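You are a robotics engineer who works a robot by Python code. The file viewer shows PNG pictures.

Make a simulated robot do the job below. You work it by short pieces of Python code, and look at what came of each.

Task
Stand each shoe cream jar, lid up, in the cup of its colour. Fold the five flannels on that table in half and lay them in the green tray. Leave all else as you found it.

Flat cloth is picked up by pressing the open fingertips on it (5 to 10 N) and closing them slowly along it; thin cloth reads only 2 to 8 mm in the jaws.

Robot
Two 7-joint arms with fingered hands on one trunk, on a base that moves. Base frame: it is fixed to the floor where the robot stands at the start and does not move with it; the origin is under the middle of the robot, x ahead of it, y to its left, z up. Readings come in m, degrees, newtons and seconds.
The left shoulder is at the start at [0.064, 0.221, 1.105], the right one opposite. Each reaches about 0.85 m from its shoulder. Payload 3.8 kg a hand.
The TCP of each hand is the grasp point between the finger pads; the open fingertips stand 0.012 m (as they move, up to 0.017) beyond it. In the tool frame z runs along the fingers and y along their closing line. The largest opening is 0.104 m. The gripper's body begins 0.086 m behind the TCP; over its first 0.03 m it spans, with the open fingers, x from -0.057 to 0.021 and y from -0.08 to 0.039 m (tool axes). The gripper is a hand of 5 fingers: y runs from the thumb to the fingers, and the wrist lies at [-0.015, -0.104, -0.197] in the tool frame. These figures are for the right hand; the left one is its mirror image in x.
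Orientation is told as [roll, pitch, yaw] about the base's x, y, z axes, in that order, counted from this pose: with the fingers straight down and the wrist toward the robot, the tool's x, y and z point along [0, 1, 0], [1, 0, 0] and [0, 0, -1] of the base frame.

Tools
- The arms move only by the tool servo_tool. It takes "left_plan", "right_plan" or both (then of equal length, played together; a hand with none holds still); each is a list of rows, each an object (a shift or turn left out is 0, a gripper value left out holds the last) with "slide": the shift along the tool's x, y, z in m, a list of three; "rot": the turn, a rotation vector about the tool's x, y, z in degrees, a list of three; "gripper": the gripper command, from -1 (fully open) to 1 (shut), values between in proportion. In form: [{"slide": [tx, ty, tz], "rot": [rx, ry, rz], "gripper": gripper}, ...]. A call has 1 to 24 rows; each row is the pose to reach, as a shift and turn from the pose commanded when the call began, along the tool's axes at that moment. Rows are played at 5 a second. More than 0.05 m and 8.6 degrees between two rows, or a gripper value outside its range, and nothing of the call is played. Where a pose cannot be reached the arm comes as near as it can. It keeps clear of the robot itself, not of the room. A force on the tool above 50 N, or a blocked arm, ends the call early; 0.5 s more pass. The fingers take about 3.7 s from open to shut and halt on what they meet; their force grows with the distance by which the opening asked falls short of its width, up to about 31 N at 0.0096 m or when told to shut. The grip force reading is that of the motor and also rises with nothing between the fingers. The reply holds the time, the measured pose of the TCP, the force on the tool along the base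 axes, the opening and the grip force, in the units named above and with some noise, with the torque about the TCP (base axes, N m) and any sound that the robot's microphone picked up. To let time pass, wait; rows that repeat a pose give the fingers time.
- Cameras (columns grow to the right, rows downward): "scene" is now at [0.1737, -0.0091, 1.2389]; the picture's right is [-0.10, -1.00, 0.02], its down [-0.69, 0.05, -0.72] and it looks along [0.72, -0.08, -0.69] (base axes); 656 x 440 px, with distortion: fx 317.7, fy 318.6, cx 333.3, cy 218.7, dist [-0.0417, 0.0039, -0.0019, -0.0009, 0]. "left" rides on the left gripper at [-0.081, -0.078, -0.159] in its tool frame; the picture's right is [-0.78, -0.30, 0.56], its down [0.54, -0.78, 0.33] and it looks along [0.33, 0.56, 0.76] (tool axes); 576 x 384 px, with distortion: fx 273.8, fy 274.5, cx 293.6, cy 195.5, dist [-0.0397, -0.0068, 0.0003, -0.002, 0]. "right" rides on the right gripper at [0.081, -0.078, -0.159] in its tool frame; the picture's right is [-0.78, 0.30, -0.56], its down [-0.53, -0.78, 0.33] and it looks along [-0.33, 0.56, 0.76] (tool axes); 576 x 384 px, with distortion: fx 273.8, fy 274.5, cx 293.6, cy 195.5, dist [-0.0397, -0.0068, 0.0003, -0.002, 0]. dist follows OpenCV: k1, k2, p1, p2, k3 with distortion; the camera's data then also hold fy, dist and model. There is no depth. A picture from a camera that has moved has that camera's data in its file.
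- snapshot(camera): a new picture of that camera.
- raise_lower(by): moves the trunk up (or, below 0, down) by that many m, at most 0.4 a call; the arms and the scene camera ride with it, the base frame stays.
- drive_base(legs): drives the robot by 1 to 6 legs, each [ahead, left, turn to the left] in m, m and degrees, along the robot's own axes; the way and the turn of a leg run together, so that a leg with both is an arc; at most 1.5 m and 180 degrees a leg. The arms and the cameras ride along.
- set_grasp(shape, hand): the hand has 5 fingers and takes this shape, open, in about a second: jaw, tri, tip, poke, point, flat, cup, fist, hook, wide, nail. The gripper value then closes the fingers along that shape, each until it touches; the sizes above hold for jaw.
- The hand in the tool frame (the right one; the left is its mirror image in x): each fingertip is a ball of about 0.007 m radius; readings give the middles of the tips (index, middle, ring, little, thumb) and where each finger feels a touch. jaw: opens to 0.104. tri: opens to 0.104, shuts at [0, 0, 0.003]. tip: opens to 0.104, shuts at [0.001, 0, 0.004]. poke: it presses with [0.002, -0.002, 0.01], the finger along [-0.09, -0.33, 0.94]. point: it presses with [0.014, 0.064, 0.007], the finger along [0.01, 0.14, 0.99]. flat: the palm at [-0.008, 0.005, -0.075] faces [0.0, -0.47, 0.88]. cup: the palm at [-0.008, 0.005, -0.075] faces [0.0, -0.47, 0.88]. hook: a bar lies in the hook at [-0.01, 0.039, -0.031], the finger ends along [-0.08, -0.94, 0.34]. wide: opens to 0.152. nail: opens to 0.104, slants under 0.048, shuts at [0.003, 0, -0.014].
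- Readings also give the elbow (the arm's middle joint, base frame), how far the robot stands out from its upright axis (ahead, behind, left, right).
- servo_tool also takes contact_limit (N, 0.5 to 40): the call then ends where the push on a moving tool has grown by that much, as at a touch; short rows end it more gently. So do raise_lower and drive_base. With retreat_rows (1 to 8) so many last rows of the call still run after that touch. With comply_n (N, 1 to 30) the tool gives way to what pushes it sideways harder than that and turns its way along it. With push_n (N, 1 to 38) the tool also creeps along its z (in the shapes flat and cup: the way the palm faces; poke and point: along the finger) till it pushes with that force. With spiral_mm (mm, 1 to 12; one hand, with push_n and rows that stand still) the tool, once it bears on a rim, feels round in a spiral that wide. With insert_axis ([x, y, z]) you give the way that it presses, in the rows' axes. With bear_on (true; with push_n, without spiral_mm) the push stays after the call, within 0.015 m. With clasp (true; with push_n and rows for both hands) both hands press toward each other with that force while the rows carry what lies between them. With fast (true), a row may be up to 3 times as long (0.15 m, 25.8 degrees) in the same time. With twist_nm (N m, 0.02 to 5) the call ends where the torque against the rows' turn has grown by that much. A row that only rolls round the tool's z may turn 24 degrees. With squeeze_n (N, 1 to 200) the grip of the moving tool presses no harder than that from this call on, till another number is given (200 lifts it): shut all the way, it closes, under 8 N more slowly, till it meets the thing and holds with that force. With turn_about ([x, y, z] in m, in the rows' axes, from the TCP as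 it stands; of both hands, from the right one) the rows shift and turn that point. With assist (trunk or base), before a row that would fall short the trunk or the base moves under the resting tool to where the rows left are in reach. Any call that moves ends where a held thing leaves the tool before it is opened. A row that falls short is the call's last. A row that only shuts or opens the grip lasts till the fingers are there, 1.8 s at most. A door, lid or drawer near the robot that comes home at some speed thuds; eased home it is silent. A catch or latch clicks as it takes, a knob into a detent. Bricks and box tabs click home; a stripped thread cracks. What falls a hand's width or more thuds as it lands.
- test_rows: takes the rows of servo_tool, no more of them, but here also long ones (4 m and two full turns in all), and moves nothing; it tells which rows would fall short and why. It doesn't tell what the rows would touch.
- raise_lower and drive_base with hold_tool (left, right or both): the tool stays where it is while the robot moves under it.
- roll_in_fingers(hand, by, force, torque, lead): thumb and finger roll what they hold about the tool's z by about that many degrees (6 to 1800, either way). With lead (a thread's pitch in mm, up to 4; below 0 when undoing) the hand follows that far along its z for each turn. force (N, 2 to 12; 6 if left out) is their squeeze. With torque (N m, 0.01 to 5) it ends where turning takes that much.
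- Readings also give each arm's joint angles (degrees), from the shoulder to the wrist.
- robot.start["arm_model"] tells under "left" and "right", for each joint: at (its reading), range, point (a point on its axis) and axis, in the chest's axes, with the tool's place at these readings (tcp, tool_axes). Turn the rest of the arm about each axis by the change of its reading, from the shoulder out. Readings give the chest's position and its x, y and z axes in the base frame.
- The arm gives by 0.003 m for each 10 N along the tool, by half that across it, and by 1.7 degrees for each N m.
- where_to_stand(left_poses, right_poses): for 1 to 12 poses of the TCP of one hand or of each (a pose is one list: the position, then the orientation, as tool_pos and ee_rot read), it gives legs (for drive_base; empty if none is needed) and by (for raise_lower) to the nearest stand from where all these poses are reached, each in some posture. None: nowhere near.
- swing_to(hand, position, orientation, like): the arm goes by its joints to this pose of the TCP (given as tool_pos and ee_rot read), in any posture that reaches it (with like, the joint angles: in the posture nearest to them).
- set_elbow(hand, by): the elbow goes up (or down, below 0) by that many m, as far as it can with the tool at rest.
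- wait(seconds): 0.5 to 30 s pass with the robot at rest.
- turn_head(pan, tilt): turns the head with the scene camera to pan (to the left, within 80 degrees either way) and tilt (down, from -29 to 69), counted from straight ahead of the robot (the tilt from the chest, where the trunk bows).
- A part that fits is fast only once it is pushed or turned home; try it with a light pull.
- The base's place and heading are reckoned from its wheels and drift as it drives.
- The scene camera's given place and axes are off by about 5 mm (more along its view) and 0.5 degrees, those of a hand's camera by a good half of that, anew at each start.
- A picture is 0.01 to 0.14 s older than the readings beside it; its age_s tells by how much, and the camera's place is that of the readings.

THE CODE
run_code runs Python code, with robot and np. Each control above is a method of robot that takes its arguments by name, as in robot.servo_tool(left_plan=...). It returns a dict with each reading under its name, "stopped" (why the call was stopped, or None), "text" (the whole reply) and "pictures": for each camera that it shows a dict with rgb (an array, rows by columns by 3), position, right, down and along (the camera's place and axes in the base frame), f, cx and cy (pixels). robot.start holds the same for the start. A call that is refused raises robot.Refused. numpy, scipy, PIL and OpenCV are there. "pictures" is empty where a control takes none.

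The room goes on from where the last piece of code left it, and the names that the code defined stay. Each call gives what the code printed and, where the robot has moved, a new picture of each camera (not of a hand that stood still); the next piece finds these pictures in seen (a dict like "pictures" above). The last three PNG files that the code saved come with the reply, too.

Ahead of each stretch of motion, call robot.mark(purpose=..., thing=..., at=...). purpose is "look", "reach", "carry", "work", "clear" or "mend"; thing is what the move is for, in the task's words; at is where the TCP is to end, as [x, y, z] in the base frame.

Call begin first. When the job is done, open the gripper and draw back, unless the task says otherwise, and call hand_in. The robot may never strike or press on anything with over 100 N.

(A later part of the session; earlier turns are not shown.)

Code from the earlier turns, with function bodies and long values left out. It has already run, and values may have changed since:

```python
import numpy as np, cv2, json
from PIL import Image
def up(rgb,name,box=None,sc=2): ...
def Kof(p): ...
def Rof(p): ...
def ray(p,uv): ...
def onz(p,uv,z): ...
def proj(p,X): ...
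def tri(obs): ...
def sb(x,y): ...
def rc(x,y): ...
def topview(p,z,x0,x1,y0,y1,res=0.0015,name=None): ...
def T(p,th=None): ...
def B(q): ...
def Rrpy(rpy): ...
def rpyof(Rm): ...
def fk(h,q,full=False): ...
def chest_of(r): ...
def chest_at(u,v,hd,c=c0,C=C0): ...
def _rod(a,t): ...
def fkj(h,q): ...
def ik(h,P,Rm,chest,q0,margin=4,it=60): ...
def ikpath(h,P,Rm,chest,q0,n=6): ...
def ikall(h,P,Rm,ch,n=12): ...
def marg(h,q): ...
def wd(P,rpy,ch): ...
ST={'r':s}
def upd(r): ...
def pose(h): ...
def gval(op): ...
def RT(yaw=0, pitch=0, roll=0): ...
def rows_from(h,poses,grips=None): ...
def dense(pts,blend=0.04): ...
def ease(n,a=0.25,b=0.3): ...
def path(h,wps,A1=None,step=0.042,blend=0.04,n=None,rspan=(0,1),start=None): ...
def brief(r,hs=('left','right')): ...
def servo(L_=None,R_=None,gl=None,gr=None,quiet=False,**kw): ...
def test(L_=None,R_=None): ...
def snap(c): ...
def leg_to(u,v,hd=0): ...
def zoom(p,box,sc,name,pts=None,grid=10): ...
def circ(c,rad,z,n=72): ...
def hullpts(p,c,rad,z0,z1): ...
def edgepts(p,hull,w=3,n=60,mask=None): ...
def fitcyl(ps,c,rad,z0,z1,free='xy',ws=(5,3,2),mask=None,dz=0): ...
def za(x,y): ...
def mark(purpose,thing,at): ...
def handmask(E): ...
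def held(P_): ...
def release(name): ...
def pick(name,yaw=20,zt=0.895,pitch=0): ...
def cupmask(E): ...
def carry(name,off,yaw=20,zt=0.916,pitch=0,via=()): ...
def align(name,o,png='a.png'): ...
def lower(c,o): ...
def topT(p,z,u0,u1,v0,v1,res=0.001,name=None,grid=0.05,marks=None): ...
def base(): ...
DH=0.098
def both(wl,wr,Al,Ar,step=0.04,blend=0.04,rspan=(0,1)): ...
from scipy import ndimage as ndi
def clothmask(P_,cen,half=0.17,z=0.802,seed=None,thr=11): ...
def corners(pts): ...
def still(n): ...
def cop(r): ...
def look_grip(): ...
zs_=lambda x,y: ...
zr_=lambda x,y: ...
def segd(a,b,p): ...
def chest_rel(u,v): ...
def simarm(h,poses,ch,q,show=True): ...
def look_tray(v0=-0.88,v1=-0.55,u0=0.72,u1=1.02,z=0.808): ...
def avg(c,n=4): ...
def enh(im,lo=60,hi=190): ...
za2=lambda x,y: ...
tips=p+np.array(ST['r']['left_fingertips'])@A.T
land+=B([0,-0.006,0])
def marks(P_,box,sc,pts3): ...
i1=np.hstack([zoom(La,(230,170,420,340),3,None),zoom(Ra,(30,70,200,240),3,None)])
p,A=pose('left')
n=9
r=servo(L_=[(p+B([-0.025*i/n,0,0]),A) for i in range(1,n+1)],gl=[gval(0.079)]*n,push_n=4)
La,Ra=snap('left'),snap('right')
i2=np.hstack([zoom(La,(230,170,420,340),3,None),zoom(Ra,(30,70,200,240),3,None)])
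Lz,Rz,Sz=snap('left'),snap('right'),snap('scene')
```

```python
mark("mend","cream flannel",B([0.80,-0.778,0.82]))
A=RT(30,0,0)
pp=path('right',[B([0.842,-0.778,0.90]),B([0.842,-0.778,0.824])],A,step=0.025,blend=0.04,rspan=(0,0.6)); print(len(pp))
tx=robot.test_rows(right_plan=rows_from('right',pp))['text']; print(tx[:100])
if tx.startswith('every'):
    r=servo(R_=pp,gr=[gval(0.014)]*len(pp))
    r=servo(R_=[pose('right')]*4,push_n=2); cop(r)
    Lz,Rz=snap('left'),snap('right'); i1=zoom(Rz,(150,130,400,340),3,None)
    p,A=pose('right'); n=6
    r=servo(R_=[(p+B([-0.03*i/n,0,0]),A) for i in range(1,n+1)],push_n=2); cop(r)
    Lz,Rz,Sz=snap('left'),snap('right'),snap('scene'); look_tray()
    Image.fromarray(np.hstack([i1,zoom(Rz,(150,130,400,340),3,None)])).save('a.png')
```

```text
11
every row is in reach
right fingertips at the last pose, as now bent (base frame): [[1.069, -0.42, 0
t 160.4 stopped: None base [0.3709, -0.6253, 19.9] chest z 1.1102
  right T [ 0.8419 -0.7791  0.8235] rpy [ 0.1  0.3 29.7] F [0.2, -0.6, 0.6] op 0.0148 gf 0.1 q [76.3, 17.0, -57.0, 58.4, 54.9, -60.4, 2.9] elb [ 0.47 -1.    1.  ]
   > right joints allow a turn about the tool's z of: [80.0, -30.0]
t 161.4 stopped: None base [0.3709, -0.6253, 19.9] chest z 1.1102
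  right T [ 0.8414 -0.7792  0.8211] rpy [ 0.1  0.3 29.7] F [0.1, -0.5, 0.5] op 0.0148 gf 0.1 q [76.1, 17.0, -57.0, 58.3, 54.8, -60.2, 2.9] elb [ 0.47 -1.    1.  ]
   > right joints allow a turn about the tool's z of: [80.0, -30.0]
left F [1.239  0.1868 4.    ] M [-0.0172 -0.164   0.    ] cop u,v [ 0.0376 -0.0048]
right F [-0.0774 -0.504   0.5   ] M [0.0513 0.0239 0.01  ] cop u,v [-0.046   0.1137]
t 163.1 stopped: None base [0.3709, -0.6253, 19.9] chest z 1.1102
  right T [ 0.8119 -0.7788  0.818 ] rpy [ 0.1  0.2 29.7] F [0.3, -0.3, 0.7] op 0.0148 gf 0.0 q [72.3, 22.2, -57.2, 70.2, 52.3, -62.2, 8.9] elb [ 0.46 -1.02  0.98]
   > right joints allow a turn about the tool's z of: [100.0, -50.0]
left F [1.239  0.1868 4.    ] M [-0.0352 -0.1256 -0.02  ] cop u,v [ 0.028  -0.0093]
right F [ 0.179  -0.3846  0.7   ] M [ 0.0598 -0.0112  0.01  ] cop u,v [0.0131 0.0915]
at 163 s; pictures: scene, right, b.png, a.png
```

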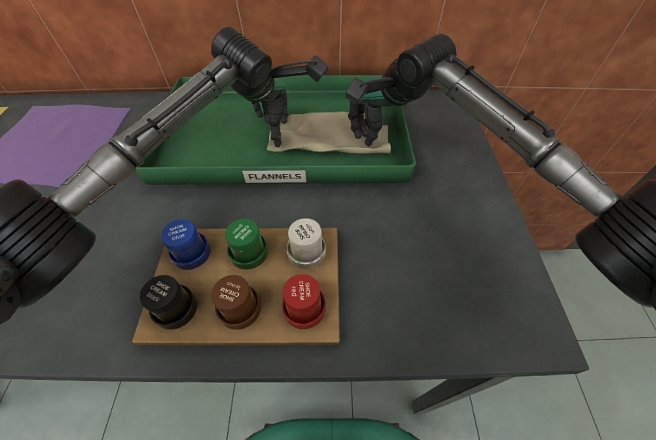

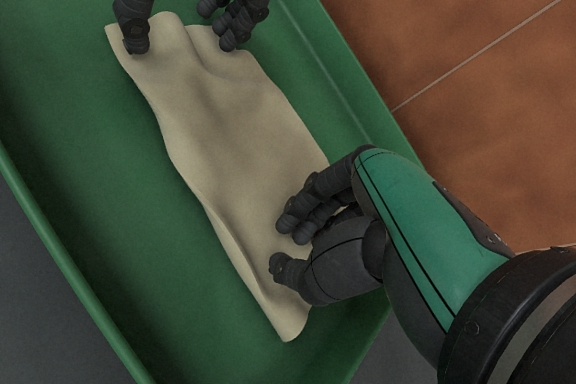

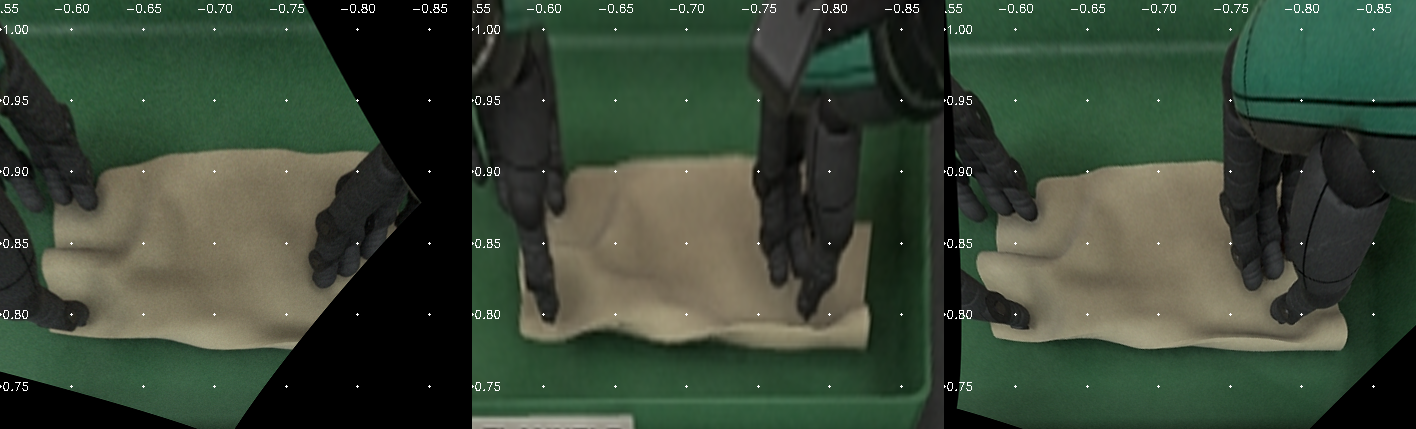

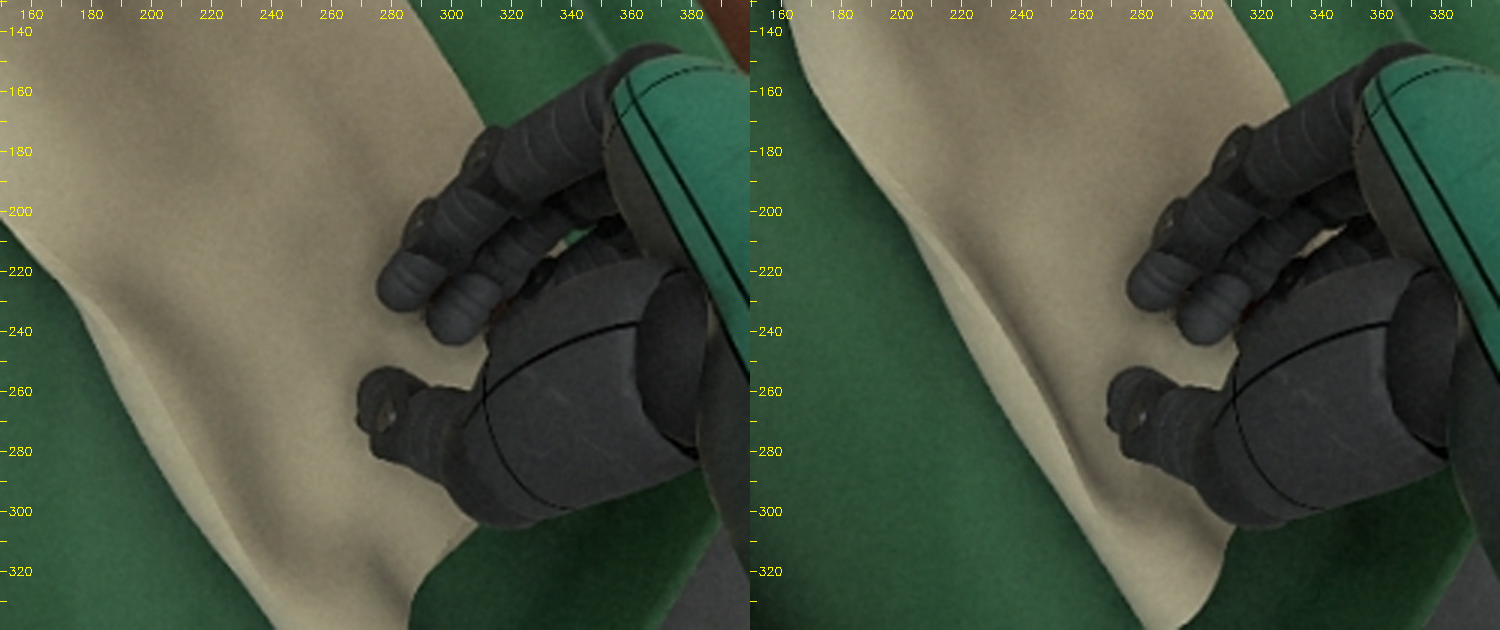

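```python
mark("mend","cream flannel",B([0.855,-0.785,0.82]))
pl_,pr_=pose('left'),pose('right')
n=12
Ll=path('left',[pl_[0]+[0,0,0.06],B([0.70,-0.585,0.97])],RT(0,0,-12),n=n,blend=0.04,rspan=(0.2,1))
Rr=path('right',[pr_[0]+[0,0,0.03],B([0.855,-0.785,0.848])],RT(0,0,0),n=n,blend=0.02,rspan=(0.55,1)) 
Rr=[(p,RT(30*(1-np.clip((i-4)/7,0,1)),0,0)) for i,(p,A) in enumerate(Rr)]
tx=robot.test_rows(left_plan=rows_from('left',Ll),right_plan=rows_from('right',Rr))['text']; print(tx[:100])
if tx.startswith('every'):
    r=servo(Ll,Rr,gr=[None,None]+[gval(0.066)]*(n-2))
    Lz,Rz,Sz=snap('left'),snap('right'),snap('scene'); look_tray()
    p,A=pose('right'); land=(p+np.array(r['right_fingertips'])@A.T)[[0,1,2,4]]; land[:,2]=0.807
    Image.fromarray(np.hstack([marks(Rz,(170,140,400,370),3,land),marks(Lz,(330,120,560,350),3,land)])).save('a.png')
```

```text
every row is in reach
left fingertips at the last pose, as now bent (base frame): [[0.899, -0.301, 0
t 166.0 stopped: None base [0.3709, -0.6253, 19.9] chest z 1.1105
  left T [ 0.7009 -0.5851  0.9688] rpy [-11.6   0.3   0.3] F [0.6, -0.2, -0.6] op 0.0792 gf 0.1 q [67.0, 40.3, -39.4, 111.2, 49.6, -91.2, 51.5] elb [ 0.41 -0.32  0.99]
  right T [ 0.8546 -0.7853  0.847 ] rpy [0.1 0.3 0.1] F [-0.2, -0.4, 0.2] op 0.0641 gf 0.2 q [78.4, 13.2, -58.1, 59.6, 34.8, -70.3, 39.2] elb [ 0.48 -0.98  1.01]
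   > left joints allow a turn about the tool's z of: [150.0, -150.0]
   > right joints allow a turn about the tool's z of: [50.0, -60.0]
at 166 s; pictures: scene, right, left, b.png, a.png
```

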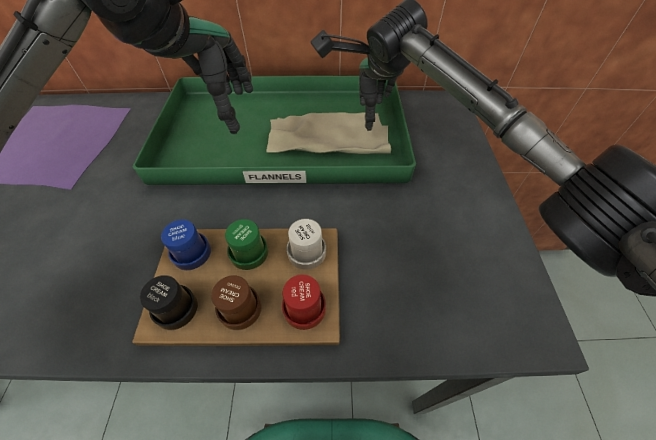

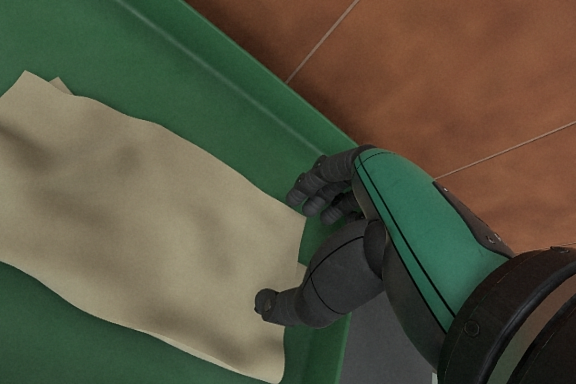

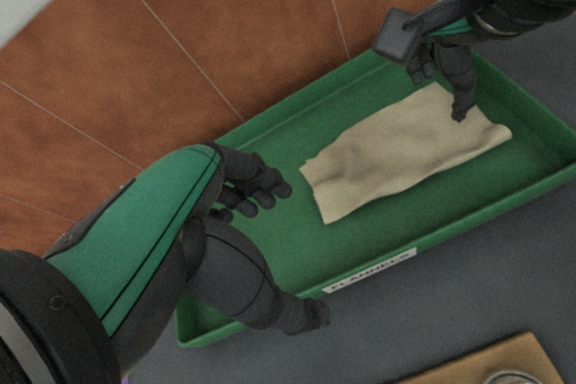

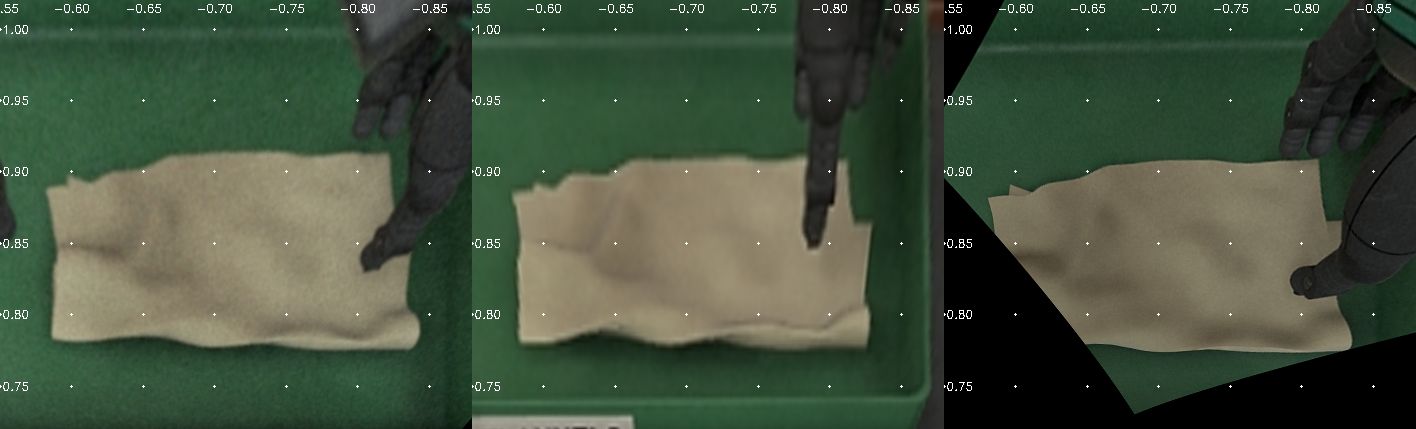

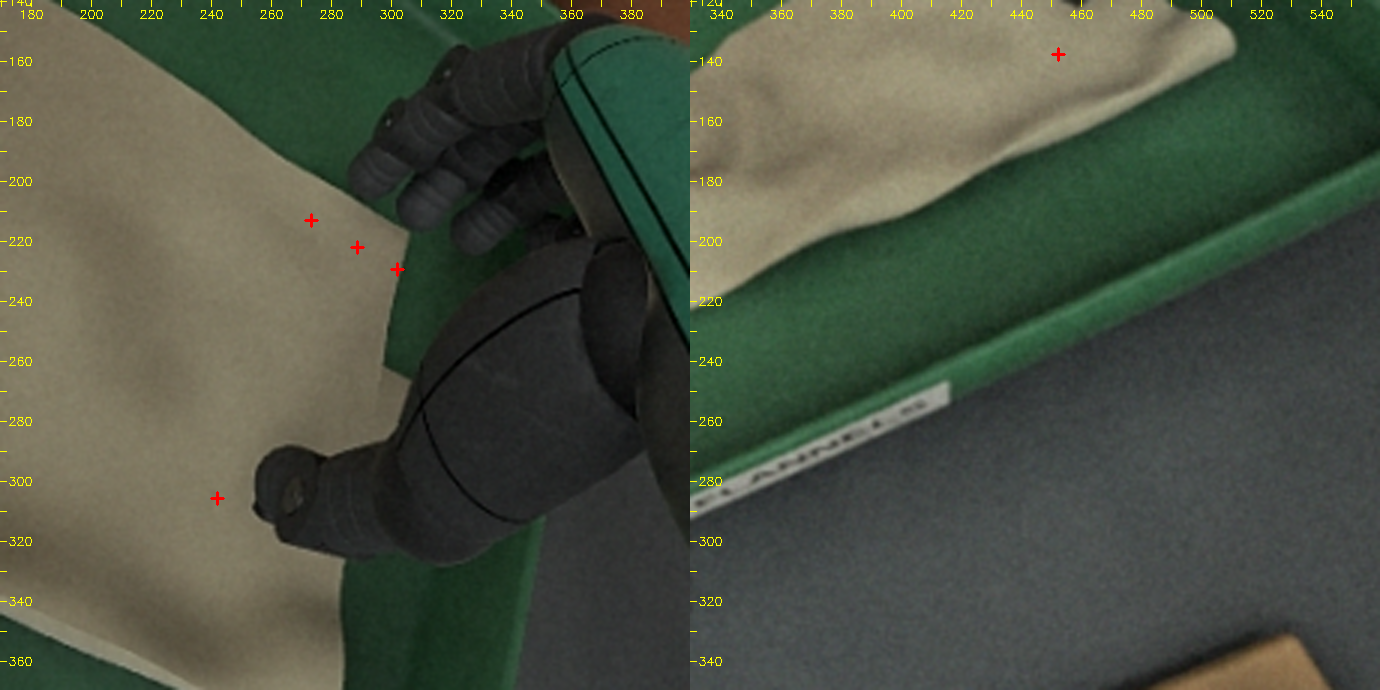

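```python
A=RT(0,0.3,0)
r=servo(R_=[(B([0.856,-0.786,z]),A) for z in (0.838,0.829,0.821)],quiet=True)
r=servo(R_=[pose('right')]*6,push_n=4); cop(r)
Rz=snap('right'); i1=zoom(Rz,(190,160,380,350),3,None)
p,A=pose('right'); n=7
r=servo(R_=[(p+B([-0.018*i/n,0,0]),A) for i in range(1,n+1)],gr=[gval(0.028)]*n,push_n=3,squeeze_n=8); cop(r); print(r['right_fingertips'])
Lz,Rz,Sz=snap('left'),snap('right'),snap('scene'); look_tray()
Image.fromarray(np.hstack([i1,zoom(Rz,(190,160,380,350),3,None)])).save('a.png')
```

```text
t 168.3 stopped: None base [0.3709, -0.6253, 19.9] chest z 1.1105
  right T [ 0.8569 -0.7856  0.8167] rpy [-0.4  0.1  0.2] F [-0.4, -1.0, 3.3] op 0.0641 gf 0.0 q [76.4, 12.1, -58.9, 56.8, 33.1, -66.7, 39.3] elb [ 0.47 -0.97  1.  ]
   > right joints allow a turn about the tool's z of: [50.0, -50.0]
left F [ 0.5979 -0.1116 -0.5   ] M [-0.0085  0.035   0.    ] cop u,v [0.0832 0.0146]
right F [-0.7184 -0.8024  3.3   ] M [ 0.0717 -0.0368  0.03  ] cop u,v [0.0135 0.0244]
t 170.2 stopped: None base [0.3709, -0.6253, 19.9] chest z 1.1105
  right T [ 0.8385 -0.7857  0.8168] rpy [-0.4  0.   0.2] F [0.5, -0.3, 2.6] op 0.0235 gf 1.9 q [74.1, 15.4, -58.8, 64.5, 32.1, -69.6, 42.0] elb [ 0.47 -0.99  0.99]
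   > right joints allow a turn about the tool's z of: [50.0, -60.0]
left F [ 0.5637 -0.2056 -0.6   ] M [-0.0085  0.035   0.    ] cop u,v [0.0687 0.0104]
right F [ 0.3669 -0.4532  2.6   ] M [0.0795 0.0136 0.04  ] cop u,v [-0.0068  0.0325]
[[0.0061, 0.0155, 0.004], [-0.0114, 0.0186, 0.0031], [-0.0272, 0.015, -0.0003], [-0.044, 0.0163, -0.0121], [0.0001, -0.0149, 0.0007]]
at 170 s; pictures: scene, right, b.png, a.png
```

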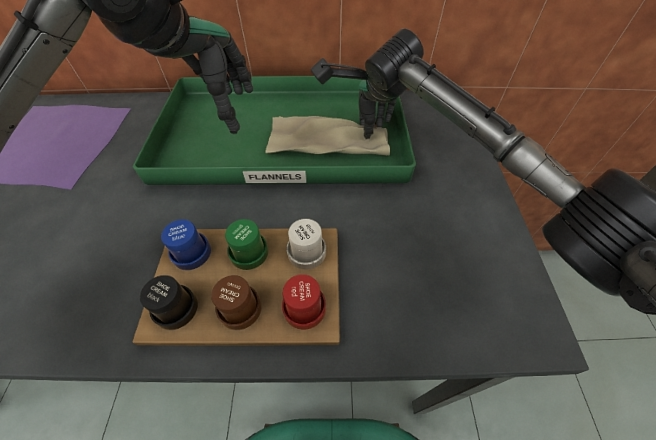

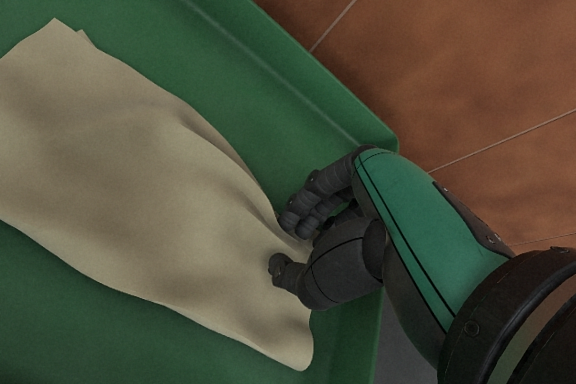

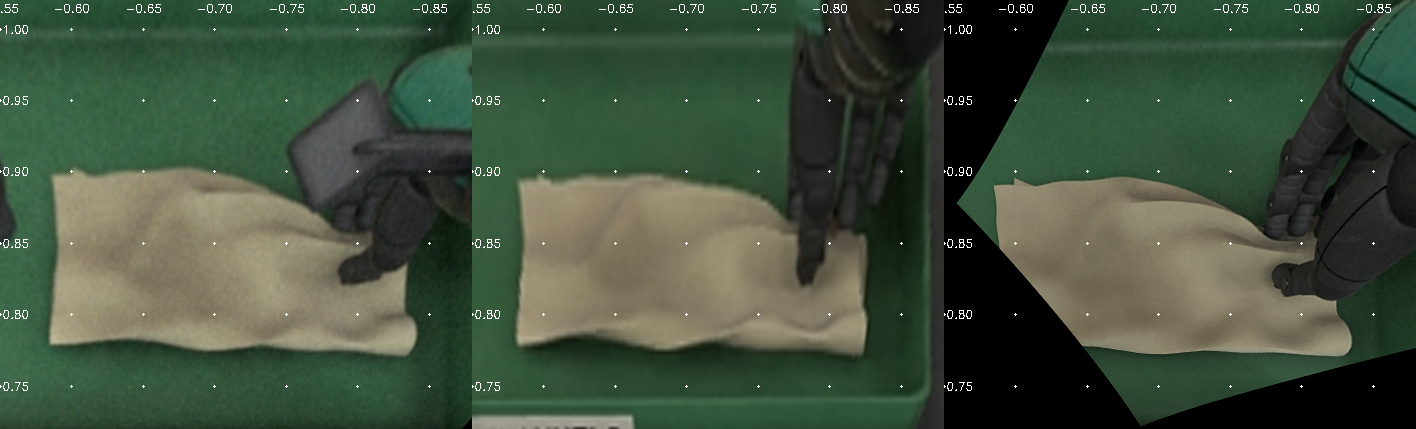

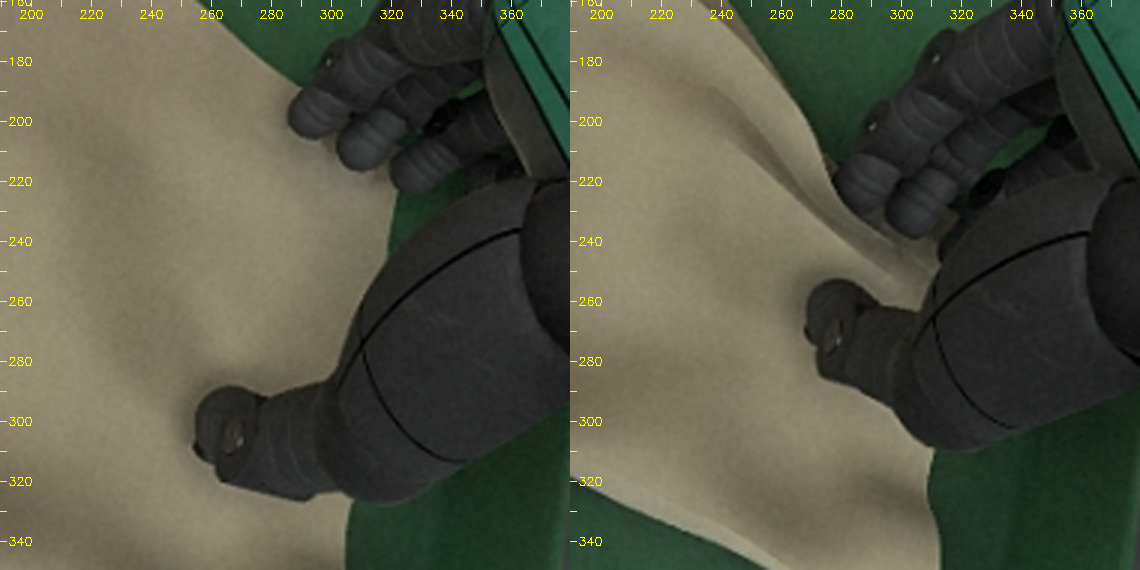

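```python
p,A=pose('right'); n=9
r=servo(R_=[(p+B([-0.022*min(1,i/8),0,0]),A) for i in range(1,n+1)],gr=[gval(0.069)]*n,push_n=4); cop(r); print(r['right_fingertips'])
Lz,Rz,Sz=snap('left'),snap('right'),snap('scene'); look_tray()
zoom(Rz,(130,130,380,380),3,'a.png');
```

```text
t 172.6 stopped: None base [0.3709, -0.6253, 19.9] chest z 1.1105
  right T [ 0.8163 -0.7857  0.8177] rpy [-0.4  0.2  0.1] F [0.7, -0.5, 3.3] op 0.0487 gf 0.7 q [71.7, 18.7, -58.7, 72.6, 31.2, -72.8, 44.8] elb [ 0.46 -1.    0.98]
   > right joints allow a turn about the tool's z of: [70.0, -80.0]
left F [ 0.5637 -0.2056 -0.6   ] M [-0.0051  0.0444 -0.01  ] cop u,v [0.0844 0.0047]
right F [ 0.4863 -0.7096  3.3   ] M [0.0675 0.0392 0.04  ] cop u,v [-0.0135  0.0228]
[[0.0066, 0.0305, 0.0044], [-0.0115, 0.0327, 0.0039], [-0.0269, 0.0266, 0.0001], [-0.0432, 0.0309, -0.0131], [0.0005, -0.0309, 0.0034]]
at 173 s; pictures: scene, right, b.png, a.png
```

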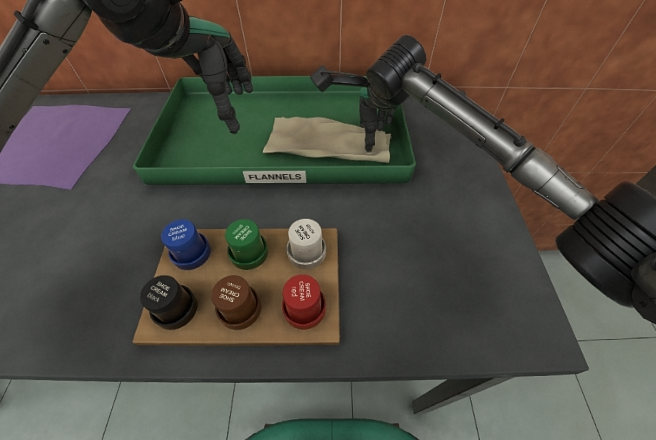

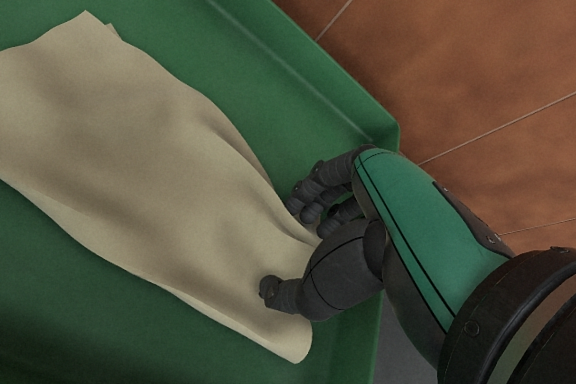

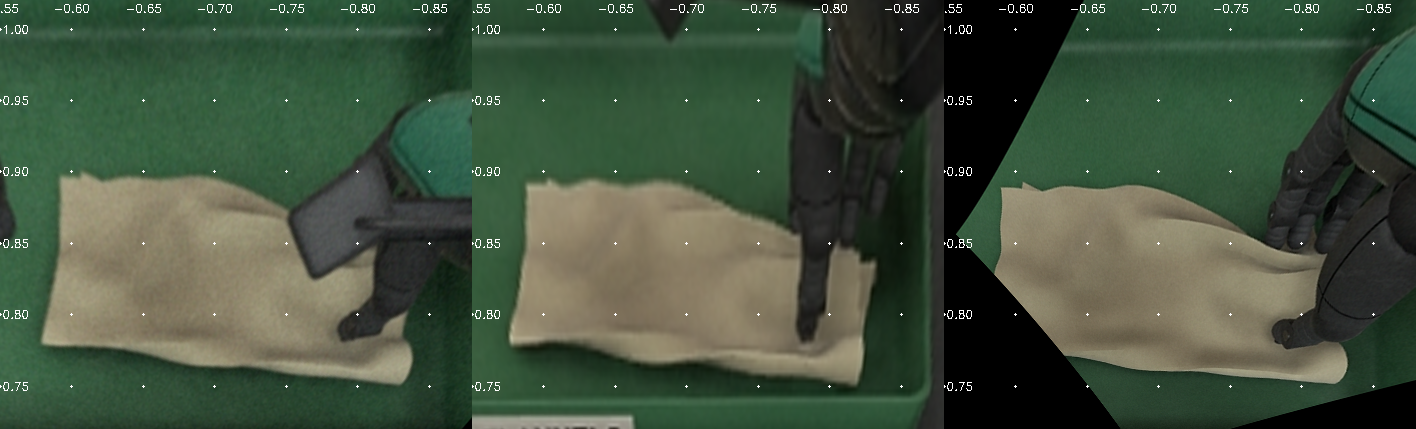

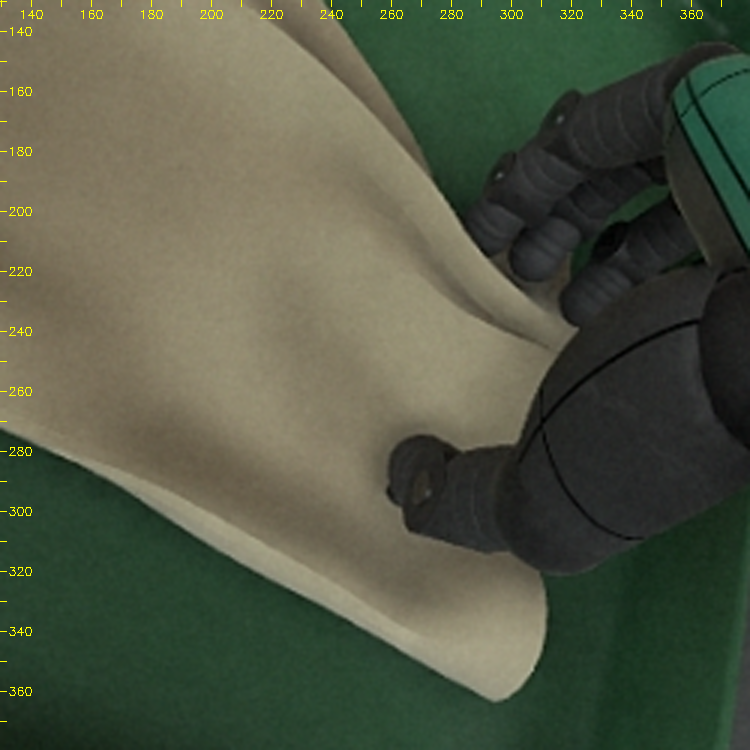

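```python
p,A=pose('right')
pp=path('right',[p+[0,0,0.03],B([0.80,-0.79,0.885])],A,step=0.02,blend=0.02)
r=servo(R_=pp,gr=[gval(0.05)]*len(pp))
Lz,Rz,Sz=avg('left'),avg('right'),avg('scene'); look_tray()
Image.fromarray(np.vstack([enh(zoom(Rz,(20,60,320,340),3,None)),enh(zoom(Lz,(276,70,576,240),3,None))])).save('a.png')
```

```text
t 174.1 stopped: None base [0.3709, -0.6253, 19.9] chest z 1.1105
  right T [ 0.8003 -0.7903  0.8832] rpy [-0.4  0.1  0.1] F [0.3, -0.6, 0.4] op 0.0481 gf 0.2 q [74.8, 21.2, -55.3, 80.7, 33.9, -82.0, 44.5] elb [ 0.46 -1.02  0.99]
   > right joints allow a turn about the tool's z of: [80.0, -90.0]
at 174 s; pictures: scene, right, b.png, a.png
```

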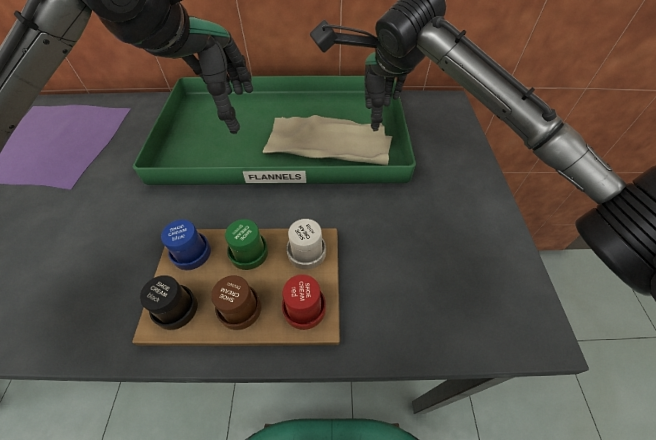

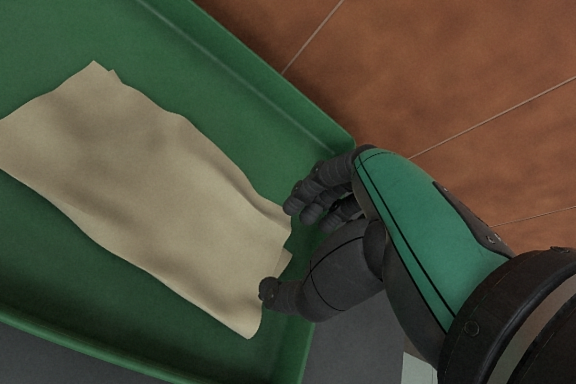

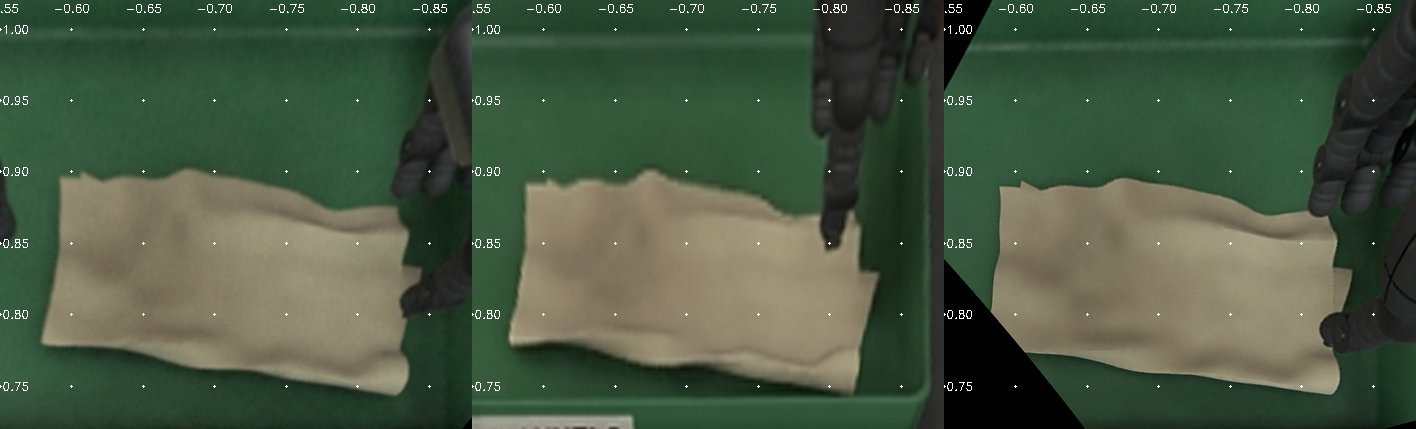

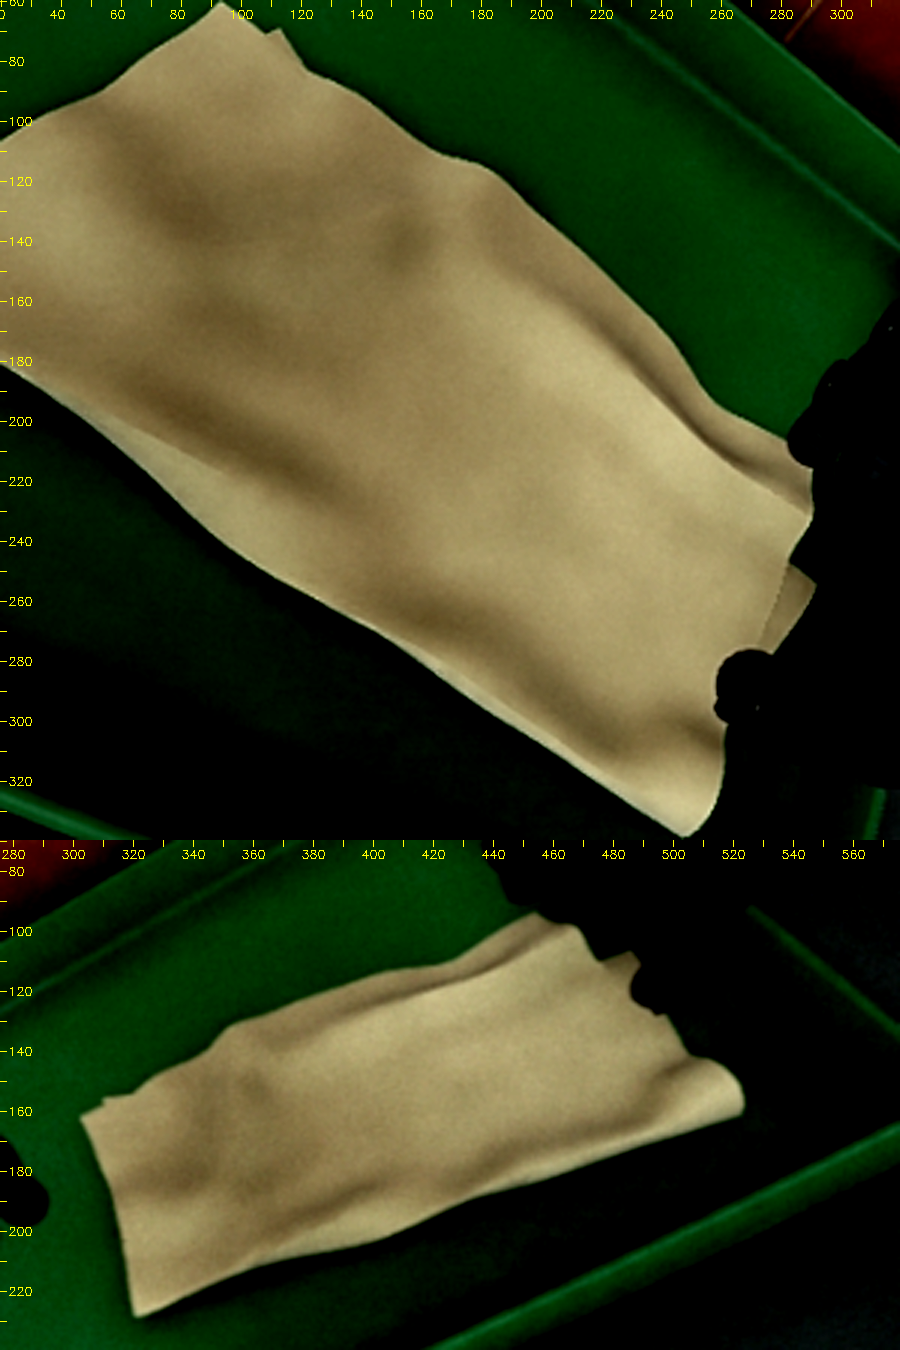

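```python
RO=8; OP0=0.066
mark("reach","purple flannel",B([0.82,-0.213,0.813]))
r=upd(robot.set_grasp(shape='tip',hand='right')); r=upd(robot.set_grasp(shape='tip',hand='left')); print(r['left_fingertips'],r['right_fingertips'])
bu,bv,_=base()
Ll,Rr=both([B([bu+0.68,bv+DH,0.95])],[B([bu+0.68,bv-DH,0.95])],RT(0,0,-RO),RT(0,0,RO),step=0.025)
r=servo(Ll,Rr,gl=[gval(OP0)]*len(Ll),gr=[gval(OP0)]*len(Ll))
r=upd(robot.drive_base(legs=[leg_to(0.13,-0.115)])); brief(r); print(base()); print(r['left_fingertips'],r['right_fingertips'])
Lz,Rz,Sz=snap('left'),snap('right'),snap('scene')
def measure(cen,png='a.png'):
    ims=[];out={}
    for nm,P_ in (('scene',Sz),('left',Lz),('right',Rz)):
        pts,m,raw=clothmask(P_,cen); out[nm]=pts; print(nm,corners(pts),len(pts)); raw=raw.copy(); raw[m^ndi.binary_erosion(m)]=(255,0,255); ims.append(raw[:340,:340])
    Image.fromarray(np.hstack(ims)).save(png); return out
M=measure((0.82,-0.115))
```

```text
[[-0.0014, 0.0583, 0.002], [0.0088, -0.0026, -0.0415], [0.0253, -0.0065, -0.0515], [0.0364, -0.0088, -0.0567], [-0.0008, -0.0579, 0.0006]] [[0.0008, 0.0539, 0.0033], [-0.0091, -0.0028, -0.0467], [-0.0244, -0.0073, -0.055], [-0.0364, -0.0081, -0.062], [0.0001, -0.0605, 0.0012]]
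t 178.0 stopped: None base [0.3709, -0.6253, 19.9] chest z 1.1104
  left T [ 0.8143 -0.6172  0.9496] rpy [-8.4  0.1  0.1] F [0.6, 0.0, -0.1] op 0.0644 gf 0.1 q [77.7, 23.5, -46.8, 79.7, 42.1, -82.6, 40.6] elb [ 0.47 -0.4   1.01]
  right T [ 0.8139 -0.8127  0.9501] rpy [ 8.2  0.2 -0.1] F [-0.1, -0.5, 0.3] op 0.0684 gf 0.0 q [78.7, 24.1, -48.2, 79.5, 43.1, -82.2, 41.0] elb [ 0.46 -1.03  1.02]
   > left joints allow a turn about the tool's z of: [80.0, -80.0]
   > right joints allow a turn about the tool's z of: [80.0, -80.0]
t 181.4 stopped: None base [0.1625, -0.0591, 20.6] chest z 1.1106
  left T [ 0.8033 -0.0054  0.9497] rpy [-8.6  0.   0.8] F [0.6, 0.6, 0.1] op 0.0644 gf 0.1 q [77.6, 23.6, -46.7, 79.9, 42.1, -82.6, 40.7] elb [0.45 0.21 1.01]
  right T [ 0.8054 -0.2012  0.9504] rpy [8.  0.1 0.6] F [0.2, -0.2, 0.2] op 0.0684 gf 0.1 q [78.6, 24.1, -48.2, 79.6, 43.1, -82.2, 41.0] elb [ 0.46 -0.43  1.02]
[ 0.1324 -0.1112  0.5611]
[[0.0002, 0.0404, 0.0038], [0.0091, -0.0037, -0.0468], [0.0247, -0.0069, -0.0545], [0.0378, -0.0076, -0.0617], [0.0001, -0.0413, 0.0022]] [[0.0002, 0.0399, 0.004], [-0.0091, -0.0028, -0.0467], [-0.0244, -0.0073, -0.055], [-0.0364, -0.0081, -0.062], [-0.0002, -0.0412, 0.003]]
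scene {'FL': array([0.9468, 0.0105]), 'FR': array([ 0.9329, -0.2274]), 'NL': array([0.7008, 0.0272]), 'NR': array([ 0.6883, -0.2147])} 60896
left {'FL': array([0.9527, 0.0067]), 'FR': array([ 0.9377, -0.2407]), 'NL': array([0.7075, 0.0248]), 'NR': array([ 0.6984, -0.1718])} 61367
right {'FL': array([0.9462, 0.0112]), 'FR': array([ 0.9347, -0.2287]), 'NL': array([ 0.7087, -0.023 ]), 'NR': array([ 0.7058, -0.2182])} 58736
at 181 s; pictures: scene, right, left, a.png
```

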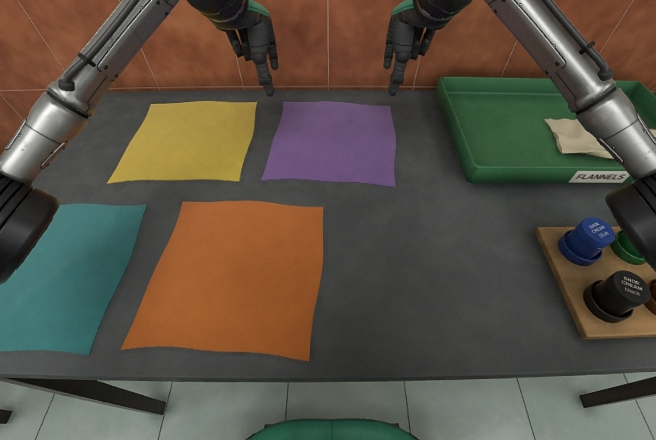

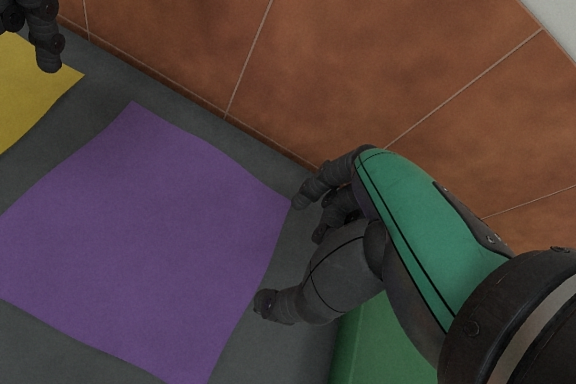

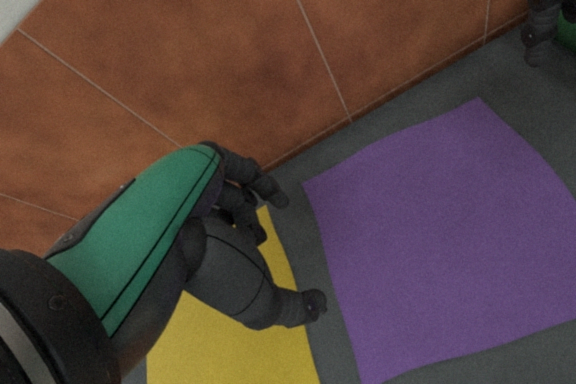

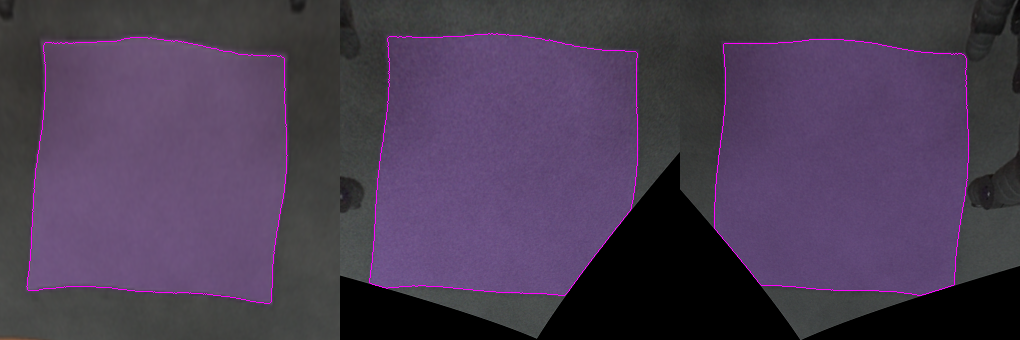

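```python
def midline(pts,bias=0.004,d=0.097):
    c=corners(pts); ml=(c['FL']+c['NL'])/2; mr=(c['FR']+c['NR'])/2
    ev=(ml-mr)/np.linalg.norm(ml-mr); eu=np.array([ev[1],-ev[0]]); cen=(ml+mr)/2
    a=(pts-cen)@eu; b=(pts-cen)@ev
    k=np.abs(a)<0.04; vm=(np.percentile(b[k],0.3)+np.percentile(b[k],99.7))/2
    out=[]
    for sg in (1,-1):
        k=np.abs(b-vm-sg*d)<0.012; um=(np.percentile(a[k],0.4)+np.percentile(a[k],99.6))/2
        out.append(cen+eu*(um+bias)+ev*(vm+sg*d))
    return out[0],out[1],np.degrees(np.arctan2(eu[1],eu[0]))
PL,PR,YW=midline(M['scene']); print(PL,PR,YW)
p,A=pose('left'); tl=(p+np.array(ST['r']['left_fingertips'])@A.T)[[0,4]]; p,A=pose('right'); tr=(p+np.array(ST['r']['right_fingertips'])@A.T)[[0,4]]
Image.fromarray(np.hstack([marks(Sz,(240,45,300,105),7,tl),marks(Sz,(365,45,425,105),7,tr),marks(Rz,(10,25,70,85),7,tl)])).save('b.png')
def press(PL,PR,YW,name,pit=-0.6,F=6):
    mark("reach",name+" flannel",B([*PR,0.813]))
    Ll,Rr=both([B([*PL,0.865]),B([*PL,0.817])],[B([*PR,0.865]),B([*PR,0.817])],RT(YW,pit,-RO),RT(YW,pit,RO),step=0.03,rspan=(0,0.7))
    tx=robot.test_rows(left_plan=rows_from('left',Ll),right_plan=rows_from('right',Rr))['text']
    if not tx.startswith('every'): print(tx); return None
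    servo(Ll,Rr,quiet=True)
    r=servo(*still(5),push_n=F); cop(r); return r
r=press(PL,PR,YW,'purple')
Lz,Sz,Rz=look_grip()
```

```text
[ 0.8291 -0.0086] [ 0.8162 -0.2022] -3.159895611268985
t 184.6 stopped: None base [0.1627, -0.0596, 20.6] chest z 1.1105
  left T [ 0.8293 -0.0111  0.8156] rpy [-8.  -0.3 -3.2] F [1.3, 1.1, 7.5] op 0.0693 gf 7.2 q [68.4, 19.9, -49.5, 67.3, 38.3, -64.4, 33.1] elb [0.44 0.19 0.97]
  right T [ 0.816  -0.203   0.8121] rpy [ 8.3 -0.4 -3. ] F [0.8, -0.9, 5.7] op 0.0679 gf 0.0 q [66.6, 22.5, -51.7, 74.1, 33.2, -67.7, 45.5] elb [ 0.44 -0.42  0.96]
   > left joints allow a turn about the tool's z of: [60.0, -70.0]
   > right joints allow a turn about the tool's z of: [70.0, -80.0]
left F [1.5982 0.588  7.5   ] M [ 0.003  0.446 -0.06 ] cop u,v [-0.0618 -0.0005]
right F [ 0.4432 -1.1196  5.7   ] M [0.0481 0.2486 0.06  ] cop u,v [-0.0445  0.0106]
at 185 s; pictures: scene, right, left, b.png, a.png
```

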